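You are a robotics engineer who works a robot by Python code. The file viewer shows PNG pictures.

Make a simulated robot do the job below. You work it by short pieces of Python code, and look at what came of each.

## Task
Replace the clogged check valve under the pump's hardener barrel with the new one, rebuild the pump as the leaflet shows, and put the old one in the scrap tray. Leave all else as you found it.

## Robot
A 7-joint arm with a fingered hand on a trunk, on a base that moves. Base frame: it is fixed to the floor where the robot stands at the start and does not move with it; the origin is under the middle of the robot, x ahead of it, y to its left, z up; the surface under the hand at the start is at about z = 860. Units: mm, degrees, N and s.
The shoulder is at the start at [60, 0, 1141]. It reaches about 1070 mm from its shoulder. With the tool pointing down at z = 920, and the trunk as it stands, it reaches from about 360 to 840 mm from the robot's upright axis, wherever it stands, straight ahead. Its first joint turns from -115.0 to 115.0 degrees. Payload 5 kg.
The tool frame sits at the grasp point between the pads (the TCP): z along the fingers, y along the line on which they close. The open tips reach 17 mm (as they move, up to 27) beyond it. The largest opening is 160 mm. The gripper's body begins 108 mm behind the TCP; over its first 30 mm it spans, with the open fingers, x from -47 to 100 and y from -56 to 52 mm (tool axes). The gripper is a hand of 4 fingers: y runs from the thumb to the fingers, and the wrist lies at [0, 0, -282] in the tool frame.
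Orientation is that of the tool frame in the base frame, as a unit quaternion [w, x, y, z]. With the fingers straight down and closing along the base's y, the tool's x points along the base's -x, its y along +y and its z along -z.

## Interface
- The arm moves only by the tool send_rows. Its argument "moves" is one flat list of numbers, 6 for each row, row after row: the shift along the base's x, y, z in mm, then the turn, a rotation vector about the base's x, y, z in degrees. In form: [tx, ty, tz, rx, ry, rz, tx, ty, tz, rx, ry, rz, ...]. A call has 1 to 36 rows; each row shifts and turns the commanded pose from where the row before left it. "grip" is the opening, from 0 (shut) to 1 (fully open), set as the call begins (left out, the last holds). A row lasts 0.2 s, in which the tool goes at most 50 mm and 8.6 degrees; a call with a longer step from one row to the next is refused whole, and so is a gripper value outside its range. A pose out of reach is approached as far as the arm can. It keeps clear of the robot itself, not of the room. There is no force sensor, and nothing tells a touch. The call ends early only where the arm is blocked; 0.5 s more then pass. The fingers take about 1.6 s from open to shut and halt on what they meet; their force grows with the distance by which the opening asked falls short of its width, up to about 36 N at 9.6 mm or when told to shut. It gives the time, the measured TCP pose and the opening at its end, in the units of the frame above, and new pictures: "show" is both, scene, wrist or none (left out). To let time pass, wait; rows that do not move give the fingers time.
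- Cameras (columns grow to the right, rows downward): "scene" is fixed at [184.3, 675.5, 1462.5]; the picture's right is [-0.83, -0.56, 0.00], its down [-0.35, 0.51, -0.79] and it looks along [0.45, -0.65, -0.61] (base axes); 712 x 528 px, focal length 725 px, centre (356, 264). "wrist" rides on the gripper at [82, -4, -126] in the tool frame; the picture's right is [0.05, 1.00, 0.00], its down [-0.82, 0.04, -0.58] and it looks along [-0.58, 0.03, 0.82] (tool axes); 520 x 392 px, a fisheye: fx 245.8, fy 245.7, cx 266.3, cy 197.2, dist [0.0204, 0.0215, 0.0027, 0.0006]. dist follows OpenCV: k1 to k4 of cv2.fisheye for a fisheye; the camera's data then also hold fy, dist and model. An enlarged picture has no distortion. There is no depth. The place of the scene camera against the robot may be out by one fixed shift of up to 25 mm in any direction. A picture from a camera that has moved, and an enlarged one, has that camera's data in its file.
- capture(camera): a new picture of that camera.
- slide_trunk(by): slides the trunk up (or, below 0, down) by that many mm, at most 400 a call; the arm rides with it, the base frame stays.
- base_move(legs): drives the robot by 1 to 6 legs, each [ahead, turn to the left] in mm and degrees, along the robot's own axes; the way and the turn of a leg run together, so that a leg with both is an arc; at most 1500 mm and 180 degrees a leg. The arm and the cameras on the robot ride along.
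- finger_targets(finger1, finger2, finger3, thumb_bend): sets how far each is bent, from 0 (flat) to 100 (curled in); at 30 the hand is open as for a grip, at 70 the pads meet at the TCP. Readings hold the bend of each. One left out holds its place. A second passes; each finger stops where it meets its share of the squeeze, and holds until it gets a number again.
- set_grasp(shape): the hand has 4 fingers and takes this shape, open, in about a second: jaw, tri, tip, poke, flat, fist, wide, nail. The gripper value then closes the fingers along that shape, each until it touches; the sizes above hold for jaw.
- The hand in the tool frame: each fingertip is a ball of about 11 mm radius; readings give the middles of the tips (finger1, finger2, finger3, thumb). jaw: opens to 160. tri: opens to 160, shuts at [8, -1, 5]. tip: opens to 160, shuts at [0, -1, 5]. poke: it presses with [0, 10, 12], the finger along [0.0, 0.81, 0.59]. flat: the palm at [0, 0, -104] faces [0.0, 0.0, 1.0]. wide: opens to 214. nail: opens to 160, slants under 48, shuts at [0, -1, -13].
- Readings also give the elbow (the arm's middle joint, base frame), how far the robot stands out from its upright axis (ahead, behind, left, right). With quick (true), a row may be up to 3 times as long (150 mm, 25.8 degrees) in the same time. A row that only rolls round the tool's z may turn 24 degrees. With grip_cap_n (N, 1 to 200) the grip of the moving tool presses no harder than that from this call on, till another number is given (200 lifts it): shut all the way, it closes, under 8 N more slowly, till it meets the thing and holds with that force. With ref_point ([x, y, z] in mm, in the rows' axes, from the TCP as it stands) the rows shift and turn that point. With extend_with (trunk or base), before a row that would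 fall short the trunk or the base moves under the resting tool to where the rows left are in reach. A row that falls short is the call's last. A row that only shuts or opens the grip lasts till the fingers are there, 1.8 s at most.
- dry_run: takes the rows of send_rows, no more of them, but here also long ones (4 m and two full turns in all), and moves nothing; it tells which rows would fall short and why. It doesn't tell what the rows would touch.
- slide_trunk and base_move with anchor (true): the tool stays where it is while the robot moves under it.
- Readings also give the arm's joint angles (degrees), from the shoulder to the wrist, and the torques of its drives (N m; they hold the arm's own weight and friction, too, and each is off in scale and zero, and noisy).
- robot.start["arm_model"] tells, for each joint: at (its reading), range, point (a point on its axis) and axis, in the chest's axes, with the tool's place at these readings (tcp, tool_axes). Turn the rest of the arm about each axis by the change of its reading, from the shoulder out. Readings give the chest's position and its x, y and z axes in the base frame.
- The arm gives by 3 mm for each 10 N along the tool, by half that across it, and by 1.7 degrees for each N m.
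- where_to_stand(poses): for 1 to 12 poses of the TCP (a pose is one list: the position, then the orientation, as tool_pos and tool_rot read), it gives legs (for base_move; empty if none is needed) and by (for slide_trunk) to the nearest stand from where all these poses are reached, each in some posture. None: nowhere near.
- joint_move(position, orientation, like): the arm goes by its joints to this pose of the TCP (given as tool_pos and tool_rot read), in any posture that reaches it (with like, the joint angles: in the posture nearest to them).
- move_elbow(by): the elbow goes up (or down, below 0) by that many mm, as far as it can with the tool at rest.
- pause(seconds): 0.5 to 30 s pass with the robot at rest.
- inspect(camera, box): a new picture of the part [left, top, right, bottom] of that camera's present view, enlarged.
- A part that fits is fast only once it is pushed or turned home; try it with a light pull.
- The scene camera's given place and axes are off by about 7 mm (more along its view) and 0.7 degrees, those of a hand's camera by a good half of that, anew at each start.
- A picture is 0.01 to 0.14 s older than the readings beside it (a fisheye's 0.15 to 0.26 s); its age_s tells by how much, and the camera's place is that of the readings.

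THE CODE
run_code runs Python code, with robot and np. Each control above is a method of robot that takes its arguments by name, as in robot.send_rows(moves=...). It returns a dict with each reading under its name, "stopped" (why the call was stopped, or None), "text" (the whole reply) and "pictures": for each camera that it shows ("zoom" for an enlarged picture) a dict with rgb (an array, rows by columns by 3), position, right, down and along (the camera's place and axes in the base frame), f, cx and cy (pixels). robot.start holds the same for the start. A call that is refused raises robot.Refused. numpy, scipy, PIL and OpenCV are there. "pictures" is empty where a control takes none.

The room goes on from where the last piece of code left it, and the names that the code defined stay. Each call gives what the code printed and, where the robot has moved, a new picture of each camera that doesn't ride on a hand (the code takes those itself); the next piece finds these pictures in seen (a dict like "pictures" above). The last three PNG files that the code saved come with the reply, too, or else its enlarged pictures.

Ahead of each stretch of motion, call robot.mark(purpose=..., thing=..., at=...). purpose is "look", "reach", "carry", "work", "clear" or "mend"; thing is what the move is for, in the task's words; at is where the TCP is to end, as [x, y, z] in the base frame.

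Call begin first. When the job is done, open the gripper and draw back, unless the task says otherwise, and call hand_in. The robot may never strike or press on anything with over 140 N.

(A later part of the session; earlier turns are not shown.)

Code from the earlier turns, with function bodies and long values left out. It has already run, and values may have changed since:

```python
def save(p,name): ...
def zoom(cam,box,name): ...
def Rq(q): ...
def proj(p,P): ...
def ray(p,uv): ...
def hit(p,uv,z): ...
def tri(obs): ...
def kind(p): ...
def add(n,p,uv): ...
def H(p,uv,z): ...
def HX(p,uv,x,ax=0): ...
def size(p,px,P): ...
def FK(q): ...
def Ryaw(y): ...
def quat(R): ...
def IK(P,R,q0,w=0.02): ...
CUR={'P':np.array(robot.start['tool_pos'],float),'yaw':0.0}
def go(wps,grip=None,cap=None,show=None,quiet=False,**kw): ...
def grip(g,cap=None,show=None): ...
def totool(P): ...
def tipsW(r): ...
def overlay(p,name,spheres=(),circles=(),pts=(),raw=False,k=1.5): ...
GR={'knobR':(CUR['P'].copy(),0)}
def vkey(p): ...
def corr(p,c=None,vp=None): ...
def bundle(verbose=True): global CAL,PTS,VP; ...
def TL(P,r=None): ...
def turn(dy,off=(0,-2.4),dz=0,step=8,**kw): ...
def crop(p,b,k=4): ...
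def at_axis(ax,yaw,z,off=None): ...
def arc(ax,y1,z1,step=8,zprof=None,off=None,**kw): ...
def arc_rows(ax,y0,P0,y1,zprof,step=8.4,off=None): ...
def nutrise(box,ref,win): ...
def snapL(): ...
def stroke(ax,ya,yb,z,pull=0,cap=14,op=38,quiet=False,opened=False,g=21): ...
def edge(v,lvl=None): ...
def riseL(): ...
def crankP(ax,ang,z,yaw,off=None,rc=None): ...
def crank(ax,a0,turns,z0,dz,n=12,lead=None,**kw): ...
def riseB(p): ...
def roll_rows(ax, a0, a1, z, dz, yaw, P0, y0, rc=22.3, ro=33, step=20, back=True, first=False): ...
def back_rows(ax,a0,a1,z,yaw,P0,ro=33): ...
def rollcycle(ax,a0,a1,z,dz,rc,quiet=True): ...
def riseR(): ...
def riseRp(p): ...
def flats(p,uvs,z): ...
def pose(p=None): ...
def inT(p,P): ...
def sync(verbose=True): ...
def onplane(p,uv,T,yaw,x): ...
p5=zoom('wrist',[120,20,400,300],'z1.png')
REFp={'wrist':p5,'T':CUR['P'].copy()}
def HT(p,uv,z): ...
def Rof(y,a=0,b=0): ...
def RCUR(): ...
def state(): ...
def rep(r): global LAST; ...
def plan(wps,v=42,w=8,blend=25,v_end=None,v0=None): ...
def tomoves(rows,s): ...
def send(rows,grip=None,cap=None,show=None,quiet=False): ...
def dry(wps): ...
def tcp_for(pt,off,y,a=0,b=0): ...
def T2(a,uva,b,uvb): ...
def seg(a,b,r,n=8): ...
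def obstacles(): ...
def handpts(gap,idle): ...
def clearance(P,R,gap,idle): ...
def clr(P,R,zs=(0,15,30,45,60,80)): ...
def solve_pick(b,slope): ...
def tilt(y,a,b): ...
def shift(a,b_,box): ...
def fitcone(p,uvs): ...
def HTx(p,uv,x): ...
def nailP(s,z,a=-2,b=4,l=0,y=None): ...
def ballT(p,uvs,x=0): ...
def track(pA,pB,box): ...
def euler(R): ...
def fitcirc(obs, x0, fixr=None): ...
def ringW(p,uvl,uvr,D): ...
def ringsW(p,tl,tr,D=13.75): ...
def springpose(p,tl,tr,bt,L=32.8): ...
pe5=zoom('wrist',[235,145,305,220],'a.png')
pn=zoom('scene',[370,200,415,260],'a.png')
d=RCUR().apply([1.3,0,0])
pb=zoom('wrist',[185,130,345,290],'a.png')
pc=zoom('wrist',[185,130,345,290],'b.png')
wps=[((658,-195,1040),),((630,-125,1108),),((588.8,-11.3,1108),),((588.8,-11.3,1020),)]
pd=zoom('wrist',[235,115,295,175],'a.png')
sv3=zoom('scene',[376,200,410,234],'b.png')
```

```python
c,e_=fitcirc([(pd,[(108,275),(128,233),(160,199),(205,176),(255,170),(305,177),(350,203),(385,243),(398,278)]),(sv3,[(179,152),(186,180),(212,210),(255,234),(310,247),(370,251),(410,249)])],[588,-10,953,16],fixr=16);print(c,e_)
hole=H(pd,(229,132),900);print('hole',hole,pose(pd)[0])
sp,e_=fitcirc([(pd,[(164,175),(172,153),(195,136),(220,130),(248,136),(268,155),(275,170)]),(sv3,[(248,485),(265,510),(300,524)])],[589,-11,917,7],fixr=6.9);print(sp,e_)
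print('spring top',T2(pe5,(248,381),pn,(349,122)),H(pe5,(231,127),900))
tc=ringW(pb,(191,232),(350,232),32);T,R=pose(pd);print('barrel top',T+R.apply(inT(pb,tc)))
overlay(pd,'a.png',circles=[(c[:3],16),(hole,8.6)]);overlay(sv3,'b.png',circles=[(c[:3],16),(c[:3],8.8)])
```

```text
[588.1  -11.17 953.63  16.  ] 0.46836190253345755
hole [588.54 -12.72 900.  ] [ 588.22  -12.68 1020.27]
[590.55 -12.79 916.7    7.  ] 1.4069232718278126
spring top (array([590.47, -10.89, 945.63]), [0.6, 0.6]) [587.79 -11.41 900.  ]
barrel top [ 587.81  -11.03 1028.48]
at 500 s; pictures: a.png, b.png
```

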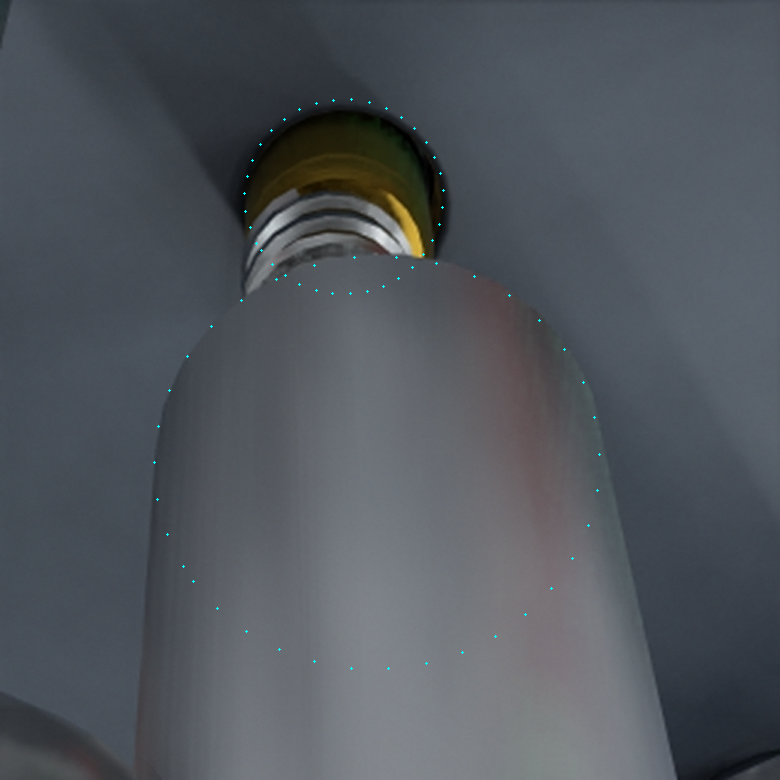

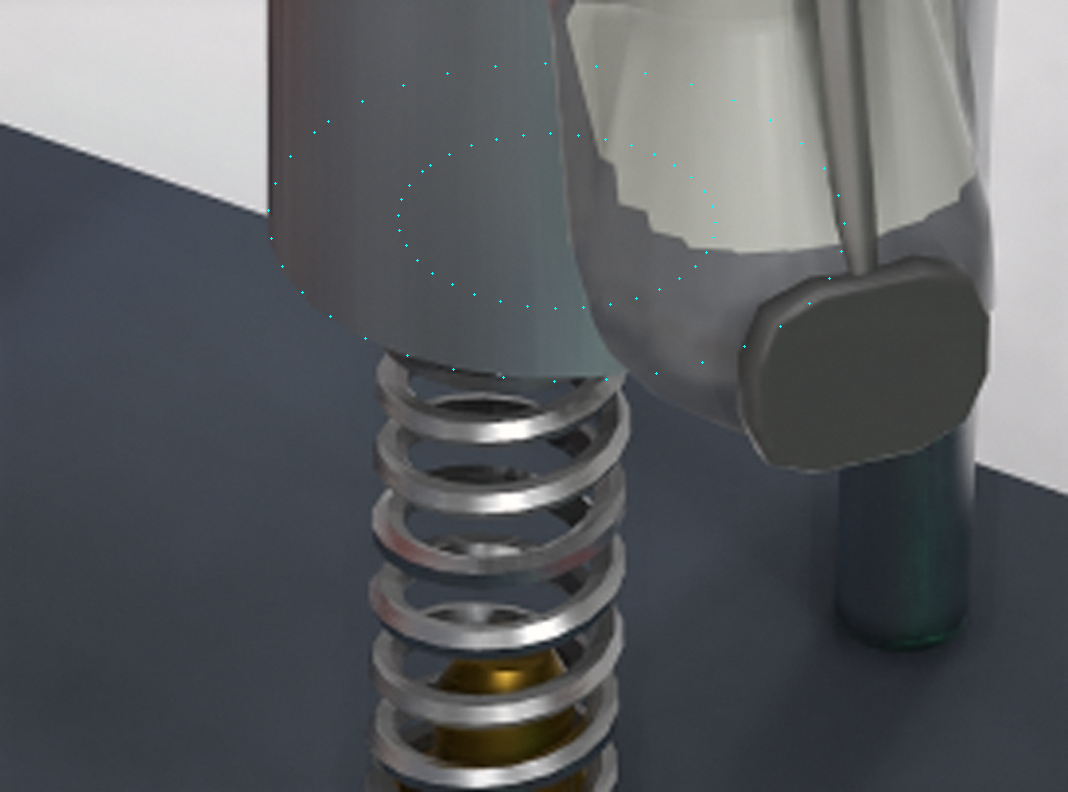

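```python
P1=CUR['P']+[2.9,-0.1,0]
r=go([(P1+[0,0,-2],),(P1+[0,0,-14],),(P1+[-0.3,0,-36],)],v=4.5,v0=2.5,v_end=3,blend=2)
pe=zoom('wrist',[185,95,345,255],'a.png');print(inT(pe,ringW(pe,(191,352),(349,352),32)))
sv3=zoom('scene',[370,205,415,255],'b.png')
```

```text
t 502.8 stop None pos [591.4, -12.6, 984.8] err [ 0.  -1.2  0.8] rot err [-0.2, 0.02, -0.23] gap 27.0
   tips [[29.9, 95.4, 3.8], [-0.1, 22.2, 5.5], [-30.1, 95.1, 4.0], [0.0, -24.8, 2.4]] q [46.8, 41.1, 61.8, 101.7, -59.7, 75.3, -137.7] tau [-1.13, -19.66, 8.51, -9.84, 0.24, 0.3, -0.21]
[-0.76  1.48 -8.62]
at 503 s; pictures: scene, a.png, b.png
```

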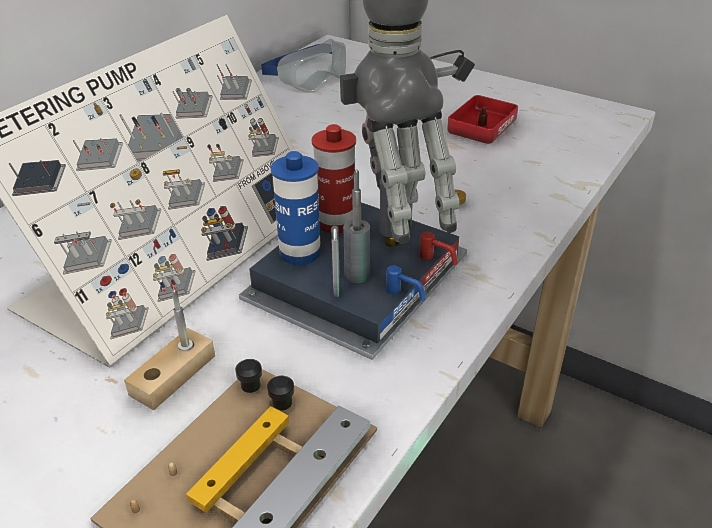

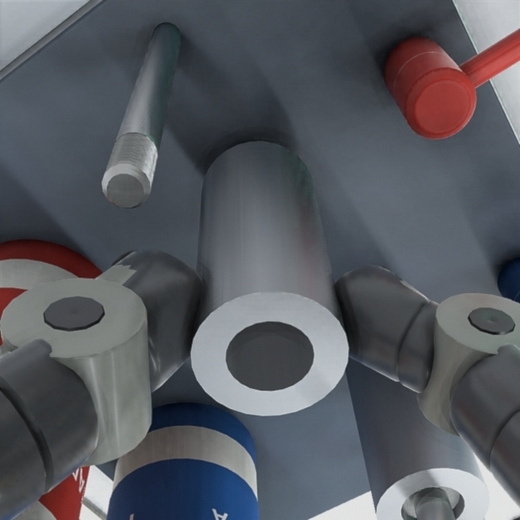

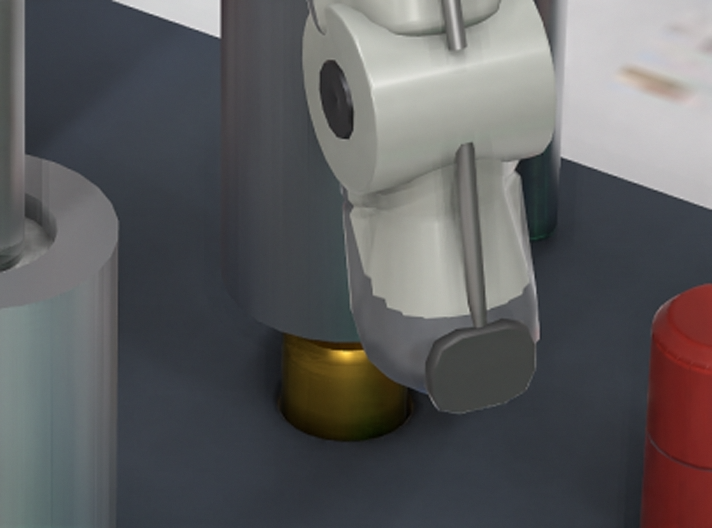

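```python
r=go([(np.r_[CUR['P'][:2]+[0.1,0.2],966.0],)],v=3.2,v0=3,v_end=1.5)
pe2=zoom('wrist',[185,95,345,255],'a.png');print(track(pe,pe2,(205,285,335,405)))
sv3=zoom('scene',[340,170,430,290],'b.png')
```

```text
t 504.6 stop None pos [591.3, -10.7, 966.6] err [-0.2  0.5  0.6] rot err [-0.15, 0.17, -0.07] gap 27.0
   tips [[29.9, 95.4, 3.8], [-0.1, 22.2, 5.5], [-30.1, 95.1, 4.0], [0.0, -24.8, 2.4]] q [45.9, 42.5, 60.5, 102.4, -60.5, 73.1, -136.0] tau [-0.71, -21.02, 9.13, -10.47, 0.34, 0.48, -0.29]
(np.float32(-0.01), np.float32(0.02), 0.992)
at 505 s; pictures: scene, a.png, b.png
```

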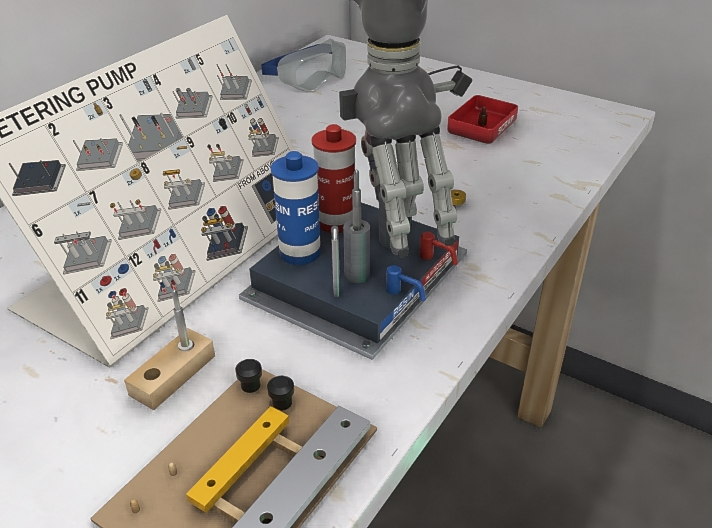

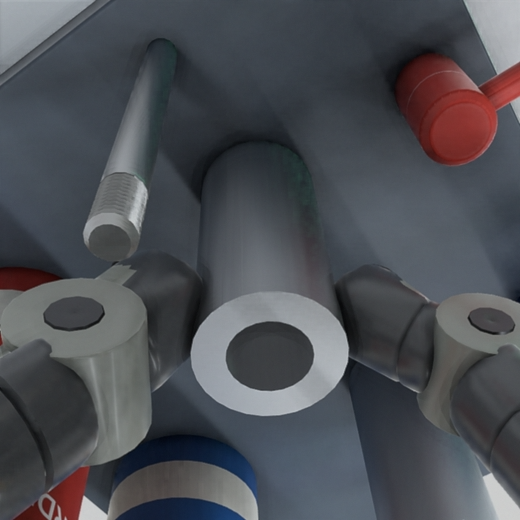

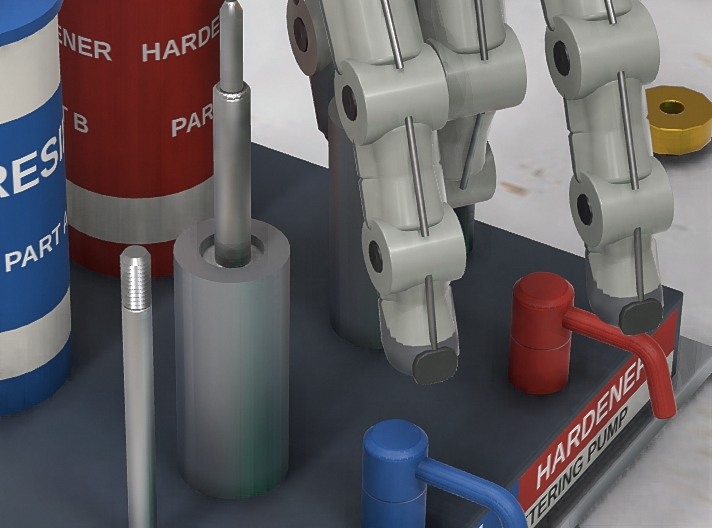

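```python
r=go([(CUR['P']+[0,0,-1.0],)],v=1,v0=1,v_end=1)
pe3=zoom('wrist',[185,95,345,255],'a.png');print(track(pe,pe3,(205,285,335,405)))
robot.mark(purpose='clear',thing='hardener barrel',at=[590,-11,1095])
r=grip(44)
r=go([(CUR['P']+[-1,0,45],)],v=20,v0=5,v_end=15,quiet=True)
robot.mark(purpose='reach',thing='piston',at=[691.6,275.6,937])
wps=[((590,-11,1100),),((660,215,1100),55,-3.6,0),((691.6,275.6,1030),),((691.6,275.6,990),)]
r=go(wps,grip=26,cap=200,v=42,blend=35,v0=18,v_end=8)
pa=zoom('wrist',[195,100,345,260],'a.png')
sv3=zoom('scene',[310,165,440,300],'b.png')
sv4=zoom('scene',[130,255,230,375],'c.png')
```

```text
t 505.3 stop None pos [591.3, -10.7, 966.5] err [-0.2  0.5  1.5] rot err [-0.15, 0.17, -0.07] gap 27.0
   tips [[29.9, 95.4, 3.8], [-0.1, 22.2, 5.5], [-30.1, 95.1, 4.0], [0.0, -24.8, 2.4]] q [45.9, 42.5, 60.5, 102.4, -60.5, 73.1, -135.9] tau [-0.65, -20.04, 9.13, -10.59, 0.28, 0.39, -0.22]
(np.float32(-0.01), np.float32(0.0), 0.991)
t 506.8 stop None pos [591.3, -10.6, 966.6] err [-0.2  0.6  1.6] rot err [-0.15, 0.17, -0.07] gap 43.5
   tips [[29.3, 124.2, -14.2], [-0.2, 32.2, 6.5], [-29.8, 119.8, -10.5], [-0.1, -33.3, 3.8]] q [45.9, 42.5, 60.5, 102.4, -60.5, 73.1, -136.0] tau [-0.01, -20.23, 8.52, -10.16, 0.32, 0.46, -0.18]
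t 511.3 stop None pos [690.9, 276.6, 990.3] err [-0.7  1.   0.3] rot err [-0.12, 0.26, 0.09] gap 24.9
   tips [[30.1, 124.7, -15.0], [-1.2, 23.3, 6.6], [-29.9, 125.1, -14.8], [-0.3, -25.9, 5.0]] q [2.3, 58.1, 52.6, 61.7, -68.4, 94.7, -130.9] tau [0.37, -29.32, 8.59, -9.78, 0.39, 0.44, -0.16]
at 511 s; pictures: scene, a.png, b.png, c.png
```

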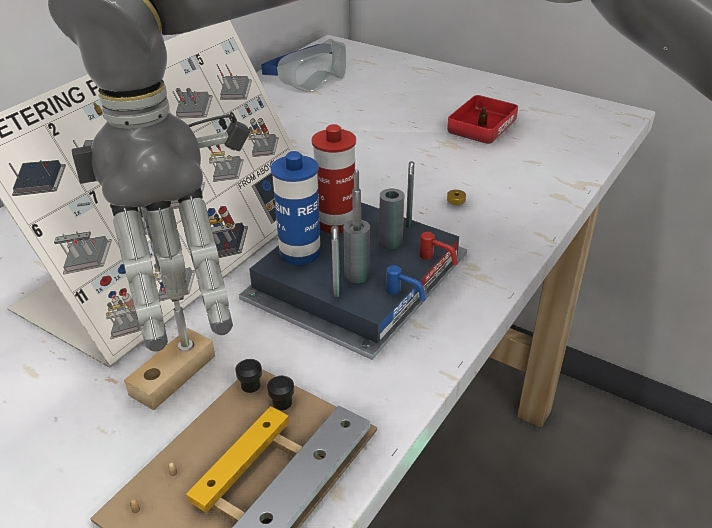

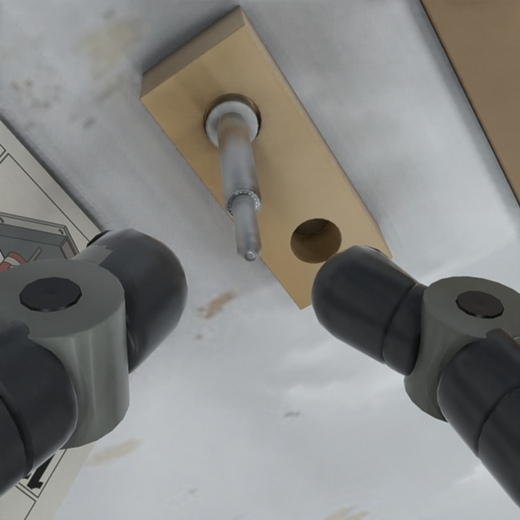

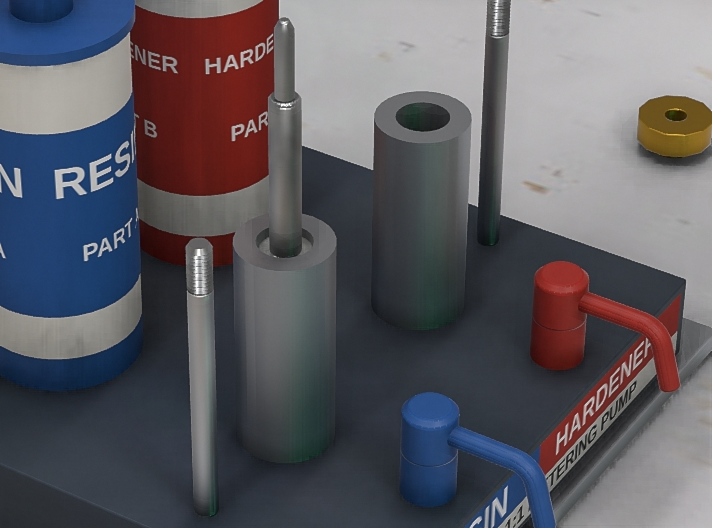

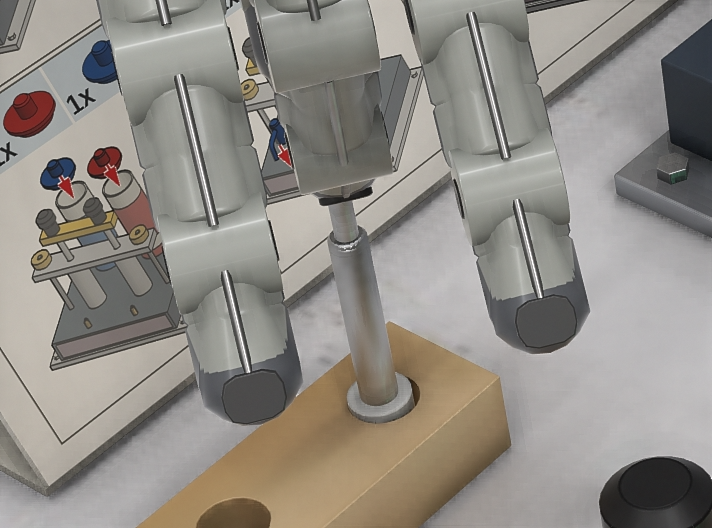

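```python
h,e1=T2(pa,(231,123),sv4,(380,396));s_,e2=T2(pa,(244,203),sv4,(347,238));print(h,e1,s_,e2,pose(pa)[0],CUR['P'])
ax=(s_-h)/np.linalg.norm(s_-h);print(ax,np.degrees(np.arccos(ax[2])),np.linalg.norm(s_-h))
print('tip',H(pa,(251,256),s_[2]+25),s_+ax*25)
print(Ryaw(55).inv().apply(ax))
print('barrel top',H(sv3,(423,117),975),H(sv3,(285,243),975),H(sv3,(419,303),900))
```

```text
[689.02 277.49 887.5 ] [0.3, 0.3] [688.72 277.92 942.99] [0.4, 0.4] [691.62 276.94 989.94] [691.6 275.6 990. ]
[-0.01  0.01  1.  ] 0.5472354320929728 55.49710029357921
tip [689.61 279.02 967.99] [688.59 278.12 967.99]
[-0.    0.01 -1.  ]
barrel top [591.11 -10.56 975.  ] [587.77  74.16 975.  ] [590.67 -10.81 900.  ]
at 511 s; pictures: none, as the robot has not moved
```

```python
Pg=tcp_for([688.8,277.5,931.8],[0,0.9,5.3],55,-3.6,0);print(Pg)
r=go([(np.r_[Pg[:2],975],),(Pg,)],v=14,v0=8,v_end=4,blend=5)
pa=zoom('wrist',[195,130,345,320],'a.png')
```

```text
[689.81 276.79 937.03]
t 512.8 stop None pos [688.7, 277.3, 936.9] err [-1.11  0.51 -0.13] rot err [-0.12, 0.26, 0.09] gap 24.9
   tips [[30.1, 124.7, -15.0], [-1.2, 23.3, 6.6], [-29.9, 125.1, -14.8], [-0.3, -25.9, 5.0]] q [3.2, 61.9, 53.3, 64.7, -69.8, 89.0, -126.5] tau [0.33, -30.32, 9.43, -10.26, 0.36, 0.36, -0.17]
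at 513 s; pictures: scene, a.png
```

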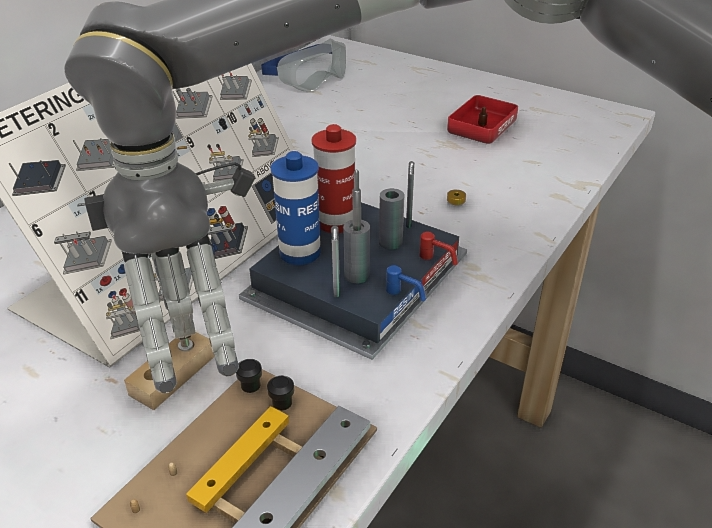

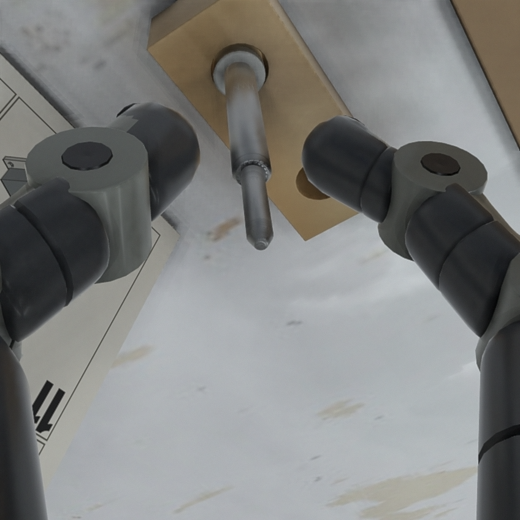

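```python
print(pose(pa)[0])
for uv,z in [((239,73),887.5),((251.5,172),943),((261,245),968)]:
    X=H(pa,uv,z);print(X,inT(pa,X))
```

```text
[688.58 278.71 937.07]
[687.01 277.54 887.5 ] [ 1.7  -2.65 49.51]
[686.67 276.76 943.  ] [ 2.71  0.84 -5.88]
[687.13 277.81 968.  ] [  1.66   2.71 -30.81]
at 513 s; pictures: none, as the robot has not moved
```

```python
d=RCUR().apply([1.9,-0.6,0]);d[2]=0
r=send(np.array([np.r_[d,0]]+[np.zeros(4)]*5),grip=0,cap=12)
pb=zoom('wrist',[195,130,345,320],'a.png')
robot.mark(purpose='carry',thing='piston',at=[591,-11,1022])
r=go([(CUR['P']+[0,0,42],)],v=10,v0=3,v_end=8)
pc=zoom('wrist',[195,130,345,320],'b.png');print(track(pb,pc,(235,150,280,255)))
sv4=zoom('scene',[130,255,230,375],'c.png')
```

```text
t 514.5 stop None pos [686.9, 276.1, 937.6] err [-2.31  1.21  0.57] rot err [-0.12, 0.26, 0.09] gap 5.4
   tips [[30.3, 112.2, -3.9], [-0.5, 12.7, 5.8], [-29.9, 112.7, -4.7], [0.8, -15.1, 4.1]] q [3.6, 61.8, 53.4, 65.3, -69.7, 88.6, -126.3] tau [0.36, -30.25, 9.33, -9.52, 0.47, 0.46, -0.22]
t 516.2 stop None pos [688.9, 274.4, 979.5] err [-0.31 -0.49  0.47] rot err [0.04, 0.21, 0.08] gap 5.4
   tips [[29.6, 102.5, 2.3], [-0.5, 12.7, 5.8], [-30.1, 95.6, 4.9], [0.8, -15.1, 4.1]] q [3.1, 58.7, 53.2, 63.3, -68.7, 92.9, -129.4] tau [-0.57, -29.58, 9.36, -10.85, 0.44, 0.68, -0.27]
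(np.float32(-0.08), np.float32(-0.06), 0.964)
at 516 s; pictures: scene, a.png, b.png, c.png
```

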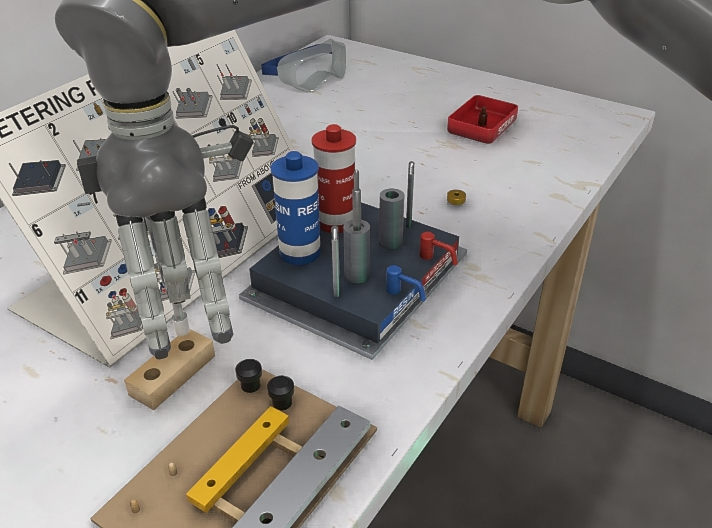

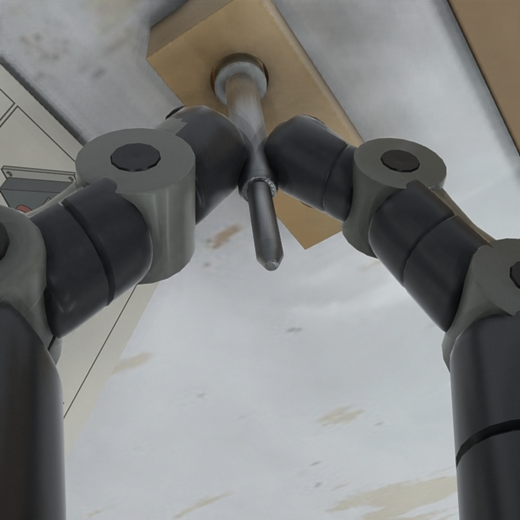

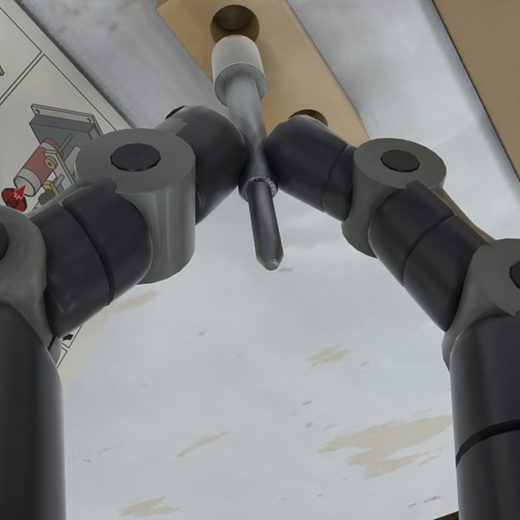

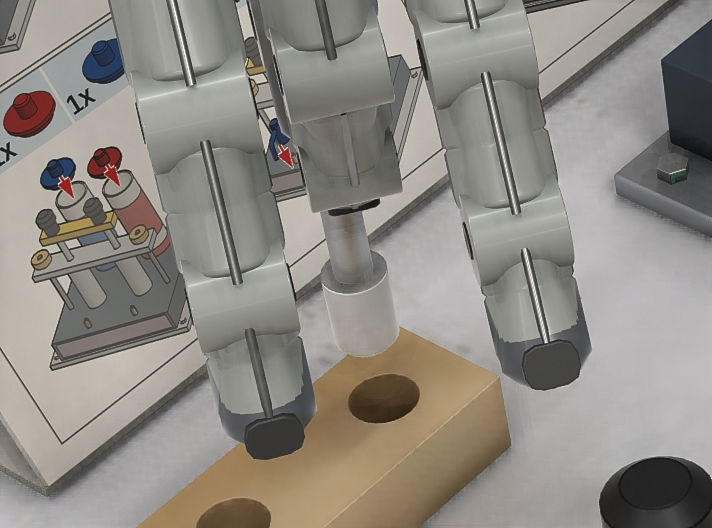

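```python
h,e1=T2(pc,(240.5,83),sv4,(355,274));b_,e2=T2(pc,(236,55),sv4,(366,337));print(h,e1,b_,e2,inT(pc,h),inT(pc,b_))
T,R=pose(pc);shd=HT(pc,(259,190),inT(pc,h)[2]-55.5);tipp=HT(pc,(272,265),inT(pc,h)[2]-80.5);print(shd,tipp)
HB=inT(pc,b_)
Pp=tcp_for([590.6,-10.6,982],HB,55,-3.6,0);print(Pp)
wps=[((685,268,1090),),((660,200,1150),),((Pp[0],Pp[1],1150),),(Pp,)]
r=go(wps,v=34,blend=25,v0=10,v_end=5)
pd=zoom('wrist',[225,110,305,190],'a.png')
sv3=zoom('scene',[370,160,415,210],'b.png')
```

```text
[689.59 276.62 929.28] [0.1, 0.1] [690.09 276.79 907.32] [0.1, 0.1] [-1.63 -2.05 49.05] [-2.12 -3.77 70.95]
[-2.21  2.96 -6.45] [ -3.37   5.38 -31.45]
[ 589.95  -12.74 1053.04]
t 520.3 stop None pos [589.1, -13.2, 1054.5] err [-0.85 -0.46  1.46] rot err [-0.12, 0.26, 0.09] gap 5.4
   tips [[29.6, 102.5, 2.3], [-0.5, 12.7, 5.8], [-30.1, 95.6, 4.9], [0.8, -15.1, 4.1]] q [47.7, 35.7, 62.9, 96.7, -54.8, 84.2, -146.9] tau [-0.54, -19.63, 8.63, -11.32, 0.33, 0.37, -0.17]
at 520 s; pictures: scene, a.png, b.png
```

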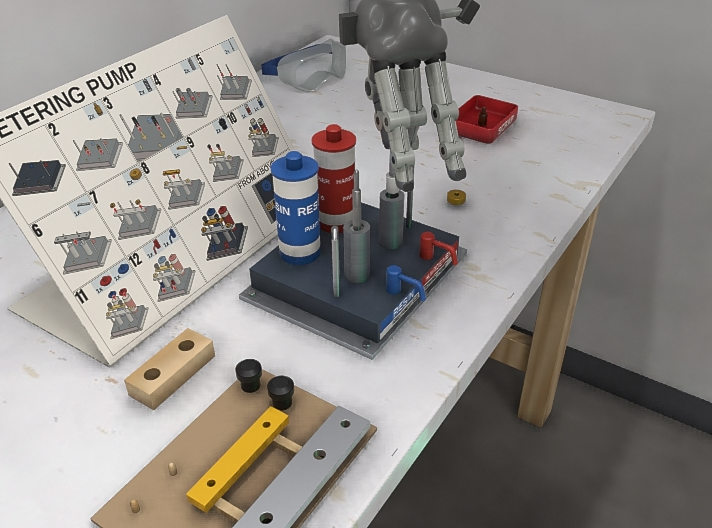

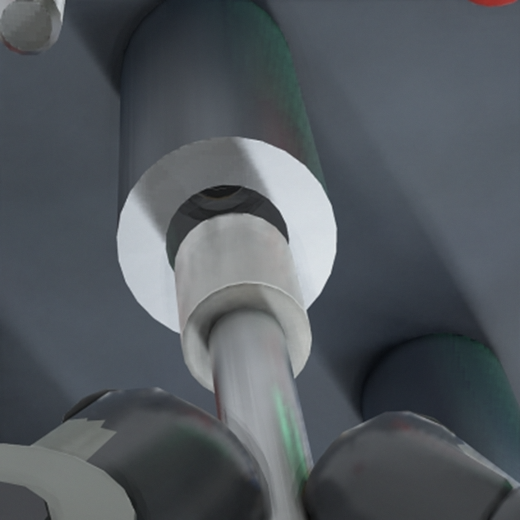

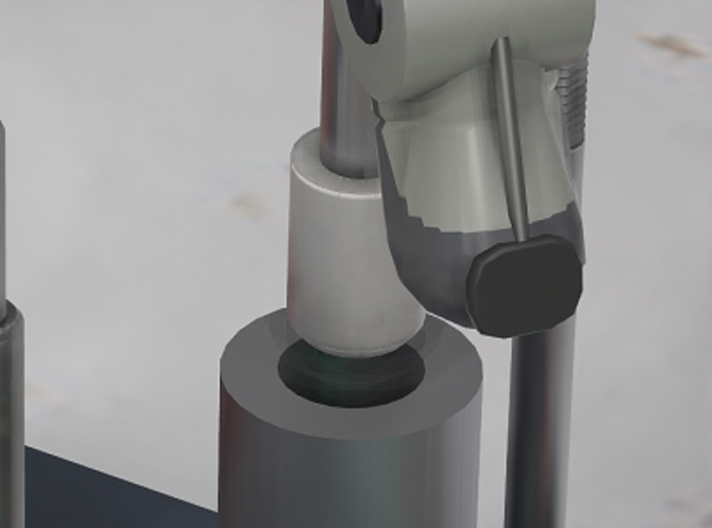

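```python
pb2=zoom('wrist',[195,130,345,320],'c.png')
P1=CUR['P']+[0.7,0.1,0]
r=go([(P1+[0,0,-3],),(P1+[0,0,-15],)],v=3,v0=2.5,v_end=2.5,blend=1)
pe=zoom('wrist',[195,130,345,320],'a.png');print(track(pb2,pe,(235,150,280,255)))
sv3=zoom('scene',[370,160,415,210],'b.png')
```

```text
t 521.8 stop None pos [591.5, -13.9, 1038.4] err [ 0.85 -1.26  0.36] rot err [-0.12, 0.26, 0.09] gap 5.4
   tips [[29.6, 102.5, 2.3], [-0.5, 12.7, 5.8], [-30.1, 95.6, 4.9], [0.8, -15.1, 4.1]] q [47.1, 36.8, 62.0, 97.3, -55.2, 82.4, -145.6] tau [0.31, -19.51, 8.89, -11.53, 0.28, 0.41, -0.17]
(np.float32(-0.45), np.float32(0.44), 0.894)
at 522 s; pictures: scene, c.png, a.png, b.png
```

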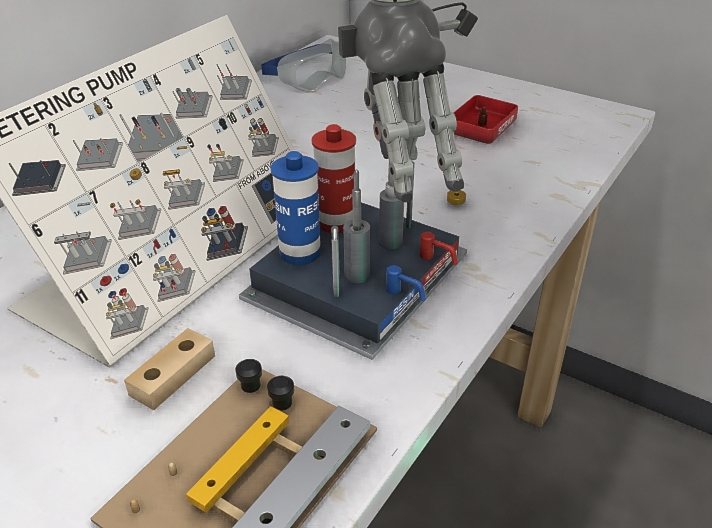

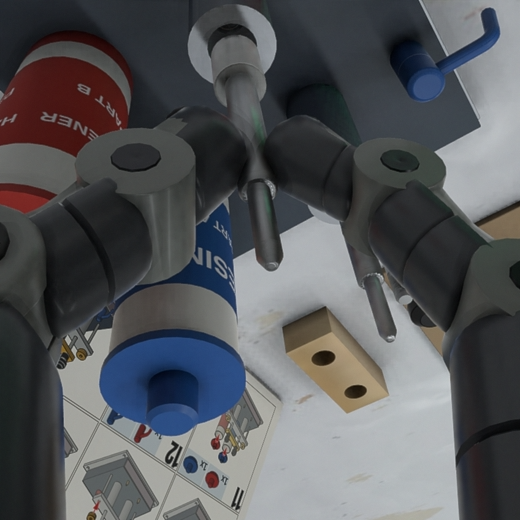

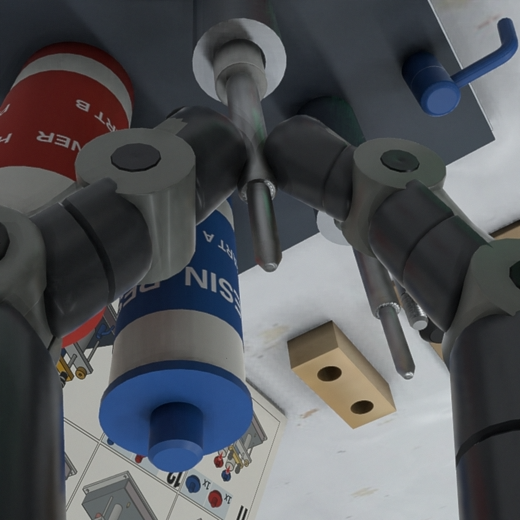

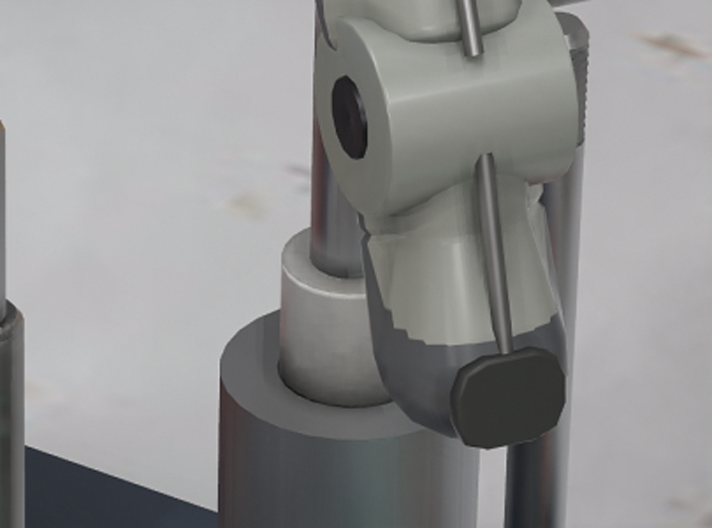

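```python
r=go([(np.r_[CUR['P'][:2]+[0.3,-0.2],1020.8],)],v=4,v0=3,v_end=1.5)
pe2=zoom('wrist',[195,130,345,320],'a.png');print(track(pb2,pe2,(235,150,280,255)))
robot.mark(purpose='clear',thing='piston',at=[588,-10,1100])
r=grip(27)
r=go([(CUR['P']+[0,0.5,50],),((575,15,1115),62,-2,0)],v=24,v0=6,v_end=16,blend=12)
sv3=zoom('scene',[320,130,430,260],'b.png')
print(T2.__name__,H(sv3,(0,0),1053))
```

```text
t 523.4 stop None pos [590.4, -12.8, 1021.3] err [-0.55  0.04  0.5 ] rot err [-0.12, 0.26, 0.09] gap 5.4
   tips [[29.6, 102.5, 2.3], [-0.5, 12.7, 5.8], [-30.1, 95.6, 4.9], [0.8, -15.1, 4.1]] q [46.5, 38.0, 61.1, 98.4, -55.6, 80.2, -144.1] tau [-0.81, -18.06, 7.39, -10.73, 0.26, 0.26, -0.16]
(np.float32(-0.68), np.float32(0.13), 0.867)
t 524.9 stop None pos [590.6, -12.9, 1021.2] err [-0.35 -0.06  0.4 ] rot err [0.04, 0.21, 0.08] gap 26.1
   tips [[29.7, 122.4, -12.7], [-0.1, 23.8, 6.0], [-30.1, 120.8, -11.8], [0.1, -26.0, 4.0]] q [46.5, 38.0, 61.1, 98.4, -55.6, 80.1, -144.0] tau [-0.55, -18.99, 8.62, -11.05, 0.27, 0.49, -0.24]
t 526.8 stop None pos [574.3, 15.6, 1114.1] err [-0.7  0.6 -0.9] rot err [-0.15, 0.04, 0.01] gap 26.2
   tips [[30.0, 125.0, -15.6], [-0.1, 23.8, 6.0], [-30.0, 124.6, -15.6], [0.1, -26.0, 4.0]] q [49.2, 29.7, 68.1, 95.8, -53.6, 90.1, -154.7] tau [-0.94, -15.28, 7.38, -12.58, 0.29, 0.57, -0.19]
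T2 [ 715.04   40.46 1053.  ]
at 527 s; pictures: scene, a.png, b.png
```

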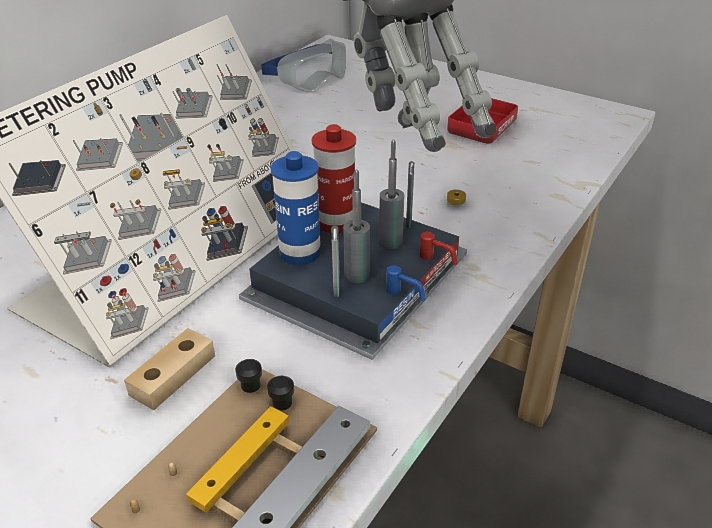

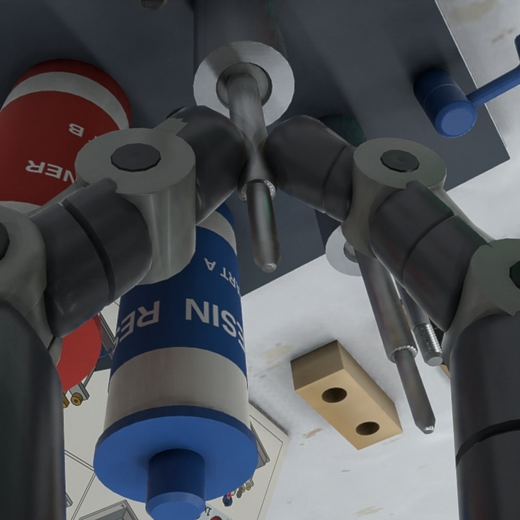

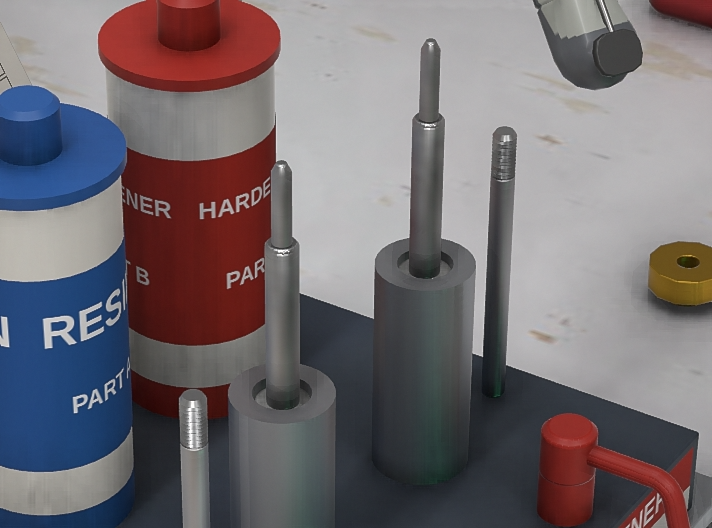

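```python
PINS_=[H(sv3,(430,42),1053),H(sv3,(281,164),1053)];print(PINS_,H(sv3,(504,132),1001.8),H(sv3,(193,396),1001.8))
robot.mark(purpose='reach',thing='plate',at=[468,358.5,885.8])
r=go([((520,170,1105),75,-1,0),((468,358.5,1020),91.3,0,0),((468,358.5,965),)],v=42,blend=35,v0=16,v_end=12)
r=robot.set_grasp(shape='jaw');rep(r)
r=go([((468,358.5,915),)],grip=51,cap=200,v=7,v0=7,v_end=5)
pa=zoom('wrist',[120,20,400,300],'a.png')
```

```text
[array([ 591.44,   -9.93, 1053.  ]), array([ 587.92,   73.88, 1053.  ])] [ 589.99  -54.41 1001.8 ] [ 586.08  120.52 1001.8 ]
t 529.8 stop None pos [468.5, 358.1, 965.4] err [ 0.5 -0.4  0.4] rot err [0.08, 0.08, -0.0] gap 26.2
   tips [[30.0, 125.0, -15.6], [-0.1, 23.8, 6.0], [-30.0, 124.6, -15.6], [0.1, -26.0, 4.0]] q [3.2, 44.0, 61.7, 101.7, -64.2, 73.0, -127.5] tau [0.22, -20.82, 9.46, -9.79, 0.27, 0.34, -0.22]
t 530.7 stop None pos [468.5, 358.1, 965.9] err [ 0.5 -0.4  0.9] rot err [-0.0, 0.0, -0.0] gap 159.8
   tips [[29.1, 92.7, 6.9], [0.0, 89.0, 7.0], [-29.9, 93.3, 5.1], [-0.3, -88.1, 6.9]] q [3.3, 43.9, 61.8, 101.8, -64.1, 73.0, -127.5] tau [0.01, -21.21, 9.05, -10.27, 0.36, 0.4, -0.36]
t 532.8 stop None pos [466.4, 359.0, 915.2] err [-1.6  0.5  0.2] rot err [-0.0, 0.0, -0.0] gap 54.0
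   tips [[30.0, 34.8, 5.9], [-0.5, 36.2, 6.5], [-30.1, 35.8, 5.5], [0.6, -41.0, 3.9]] q [1.6, 48.3, 59.0, 103.5, -67.7, 68.0, -122.3] tau [0.28, -21.79, 9.88, -8.6, 0.21, 0.23, -0.2]
at 533 s; pictures: scene, a.png
```

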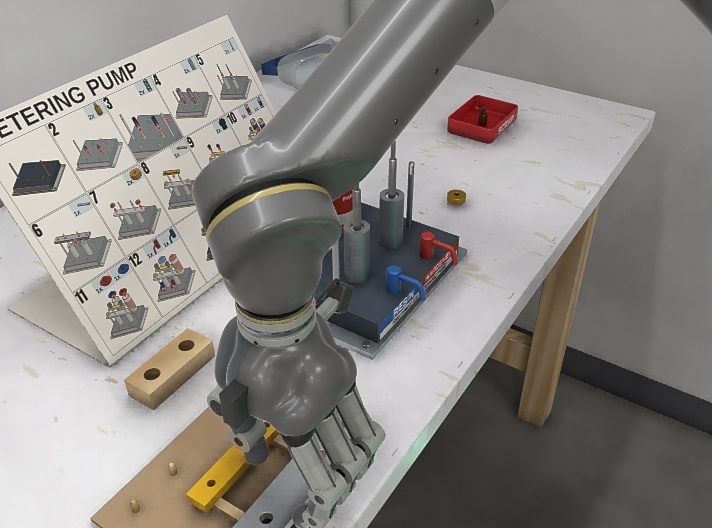

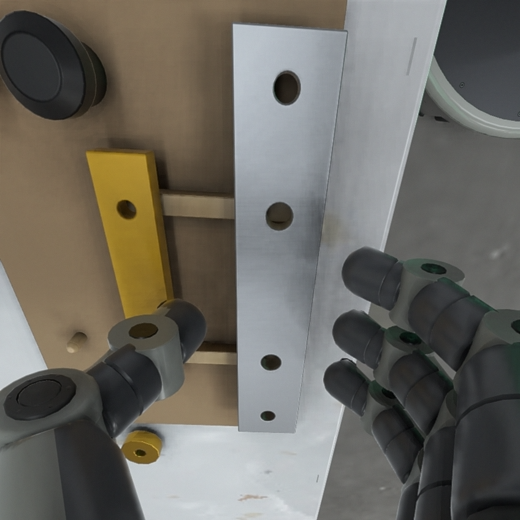

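```python
print(pose(pa)[0],CUR['P'])
hs=[H(pa,uv,885.8) for uv in [(287,87),(279,216),(271,362),(268,415.5)]];print(np.array(hs))
cs=[H(pa,uv,885.8) for uv in [(232,24),(347,30),(239,432),(296,433)]];print(np.array(cs))
print(np.mean(hs,0),np.mean(cs,0),np.degrees(np.arctan2(*(hs[3]-hs[0])[[1,0]])))
print([np.linalg.norm(H(pa,a_,885.8)-H(pa,b2,885.8)) for a_,b2 in [((273,87),(301,87)),((265,216),(294,216))]])
print(type(REFp),type(p5))
save(REFp if isinstance(REFp,dict) else p5,'b.png');save(p5,'c.png')
```

```text
[467.29 357.51 914.14] [468.  358.5 915. ]
[[469.39 265.97 885.8 ]
 [468.36 311.99 885.8 ]
 [465.88 395.64 885.8 ]
 [464.57 441.61 885.8 ]]
[[489.57 250.52 885.8 ]
 [450.59 248.95 885.8 ]
 [483.58 459.8  885.8 ]
 [443.85 457.97 885.8 ]]
[467.05 353.8  885.8 ] [466.9  354.31 885.8 ] 91.57272698527849
[np.float64(10.264161318701845), np.float64(12.919636863665804)]
<class 'dict'> <class 'dict'>
Traceback (most recent call last):
  File "code194", line 7, in <module>
    save(REFp if isinstance(REFp,dict) else p5,'b.png');save(p5,'c.png')
    ~~~~^^^^^^^^^^^^^^^^^^^^^^^^^^^^^^^^^^^^^^^^^^^^^^^
  File "code1", line 8, in save
    Image.fromarray(np.asarray(p['rgb']).astype(np.uint8)).save(name)
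                               ~^^^^^^^
KeyError: 'rgb'
at 533 s; pictures: none, as the robot has not moved
```

```python
r=go([((468.2,355.0,903),91.5),((468.2,355.0,885.8),)],v=9,v0=6,v_end=3,blend=4)
r=grip(25,cap=30)
GR['plate2']=state().copy()
pb=zoom('wrist',[120,20,400,300],'a.png')
robot.mark(purpose='carry',thing='plate',at=[588,33,985.6])
r=go([(CUR['P']+[0,0,22],)],v=8,v0=3,v_end=6)
pc=zoom('wrist',[120,20,400,300],'b.png');print(track(pb,pc,(260,60,330,140)),track(pb,pc,(250,380,300,470)))
```

```text
t 534.1 stop None pos [469.0, 355.3, 886.7] err [0.8 0.3 0.9] rot err [0.08, 0.08, -0.2] gap 50.6
   tips [[30.3, 36.1, 5.7], [0.2, 35.7, 6.7], [-29.5, 35.6, 7.1], [0.2, -37.9, 3.7]] q [0.7, 50.5, 56.7, 104.3, -69.2, 64.9, -120.0] tau [-0.25, -21.85, 9.86, -8.21, 0.11, 0.24, -0.2]
t 535.1 stop None pos [467.5, 354.8, 884.9] err [-0.7 -0.2 -0.9] rot err [-0.0, 0.0, -0.2] gap 35.9
   tips [[29.9, 27.8, 5.8], [1.1, 28.0, 5.7], [-30.5, 27.9, 6.2], [0.1, -28.9, 3.6]] q [0.6, 50.5, 56.7, 104.3, -69.3, 64.8, -119.9] tau [-0.39, -22.36, 9.65, -7.76, 0.19, 0.29, -0.19]
t 536.3 stop None pos [469.3, 356.1, 908.1] err [1.1 1.1 0.3] rot err [0.08, 0.08, -0.2] gap 35.5
   tips [[29.9, 27.8, 5.8], [1.1, 28.0, 5.7], [-30.5, 27.9, 6.2], [0.1, -28.9, 3.6]] q [1.4, 48.6, 58.1, 103.8, -67.6, 67.0, -122.0] tau [0.67, -23.03, 10.55, -9.09, 0.31, 0.44, -0.22]
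(np.float32(0.23), np.float32(0.04), 0.984) (np.float32(0.17), np.float32(0.15), 0.984)
at 536 s; pictures: scene, a.png, b.png
```

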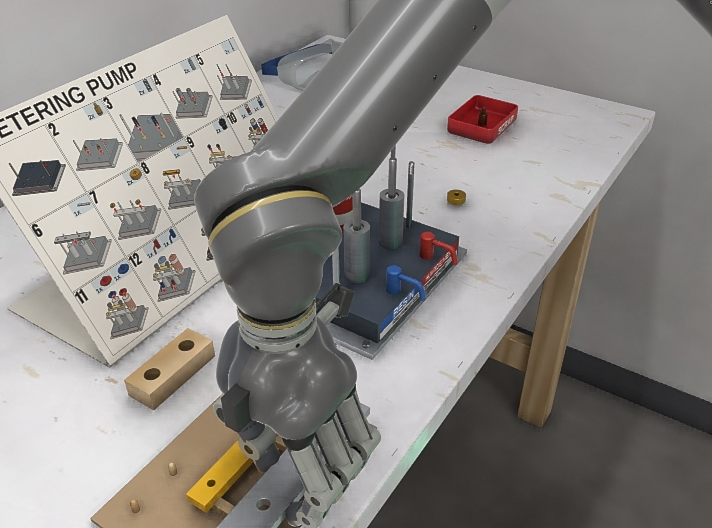

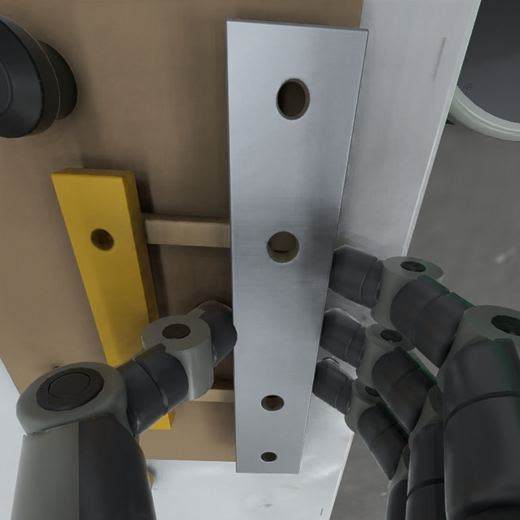

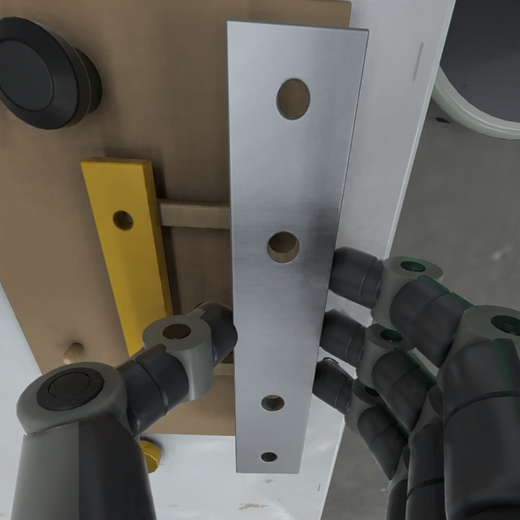

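```python
UVH=[(293.3,99),(283.3,247),(273,403),(269,457)]
for zt in (-1,0,1): 
    ht=np.array([HT(pc,uv,zt) for uv in UVH]);print(zt,ht.round(1).tolist(),ht[0,0]-ht[3,0],ht[1,0]-ht[2,0])
ht=np.array([HT(pc,uv,0) for uv in UVH]);mid=ht[1:3].mean(0)
dth=np.degrees(np.arctan2(ht[0,1]-ht[3,1],ht[0,0]-ht[3,0]));print(mid,dth)
Pp=tcp_for([589.2,32.3,1069.5],mid,91.8,0,0);print(Pp)
wps=[((470,350,1010),),((520,240,1095),),((Pp[0],Pp[1],1095),91.8),(Pp,)]
rows=plan(wps,v=28,blend=22,v0=9,v_end=5)
mv,_=tomoves(rows,state());print(len(rows),robot.dry_run(moves=mv)['text'])
```

```text
-1 [[88.0, 1.3, -1.0], [42.2, 1.4, -1.0], [-42.1, 1.8, -1.0], [-88.4, 1.8, -1.0]] 176.48615138919854 84.2285201464365
0 [[88.0, 1.3, 0.0], [41.8, 1.5, 0.0], [-43.1, 1.9, 0.0], [-89.8, 1.8, -0.0]] 177.89027754530917 84.8986433674211
1 [[88.0, 1.4, 1.0], [41.4, 1.5, 1.0], [-44.1, 1.9, 1.0], [-91.3, 1.9, 1.0]] 179.29440370141987 85.56876658840568
[-0.65  1.68  0.  ] -0.1674234676687549
[ 590.9    31.71 1069.5 ]
21 every row is in reach
fingertips at the last pose, as now bent (base frame): [[563.0, 1.0, 1064.0], [562.0, 31.0, 1064.0], [561.0, 61.0, 1064.0], [619.0, 33.0, 1067.0]]
at 536 s; pictures: scene
```

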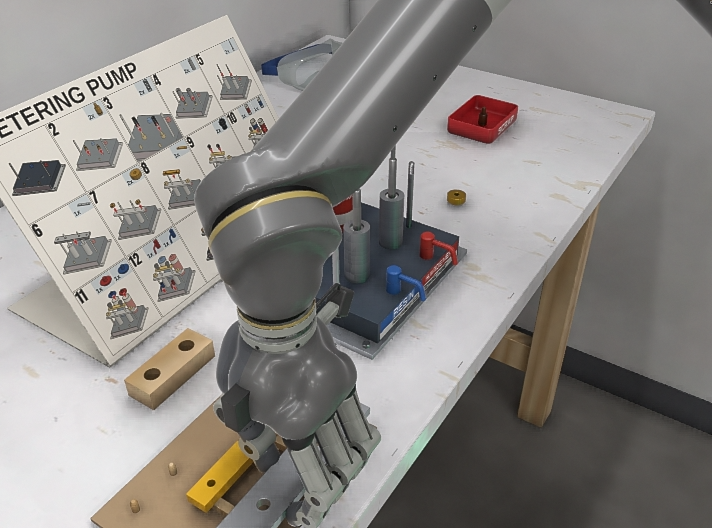

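```python
ht=np.array([HT(pc,uv,-1.2) for uv in UVH]);mid=ht[1:3].mean(0)
Pp=np.array([590.3,32.3,1068])
wps=[((470,350,1010),),((520,240,1095),),((Pp[0],Pp[1],1095),91.7),(Pp,)]
r=go(wps,v=28,blend=22,v0=9,v_end=5)
pd=zoom('wrist',[120,20,400,300],'a.png');print(track(pb,pd,(235,150,330,225)))
sv3=zoom('scene',[300,90,450,250],'b.png')
```

```text
t 540.8 stop None pos [589.1, 31.2, 1068.7] err [-1.2 -1.1  0.7] rot err [0.16, 0.16, 0.24] gap 35.5
   tips [[29.9, 27.8, 5.8], [1.1, 28.0, 5.7], [-30.5, 27.9, 6.2], [0.1, -28.9, 3.6]] q [50.4, 44.8, 80.1, 98.3, -72.7, 92.1, -170.9] tau [0.22, -19.33, 10.72, -11.26, 0.21, 0.3, -0.25]
(np.float32(-226.32), np.float32(173.11), 0.817)
at 541 s; pictures: scene, a.png, b.png
```

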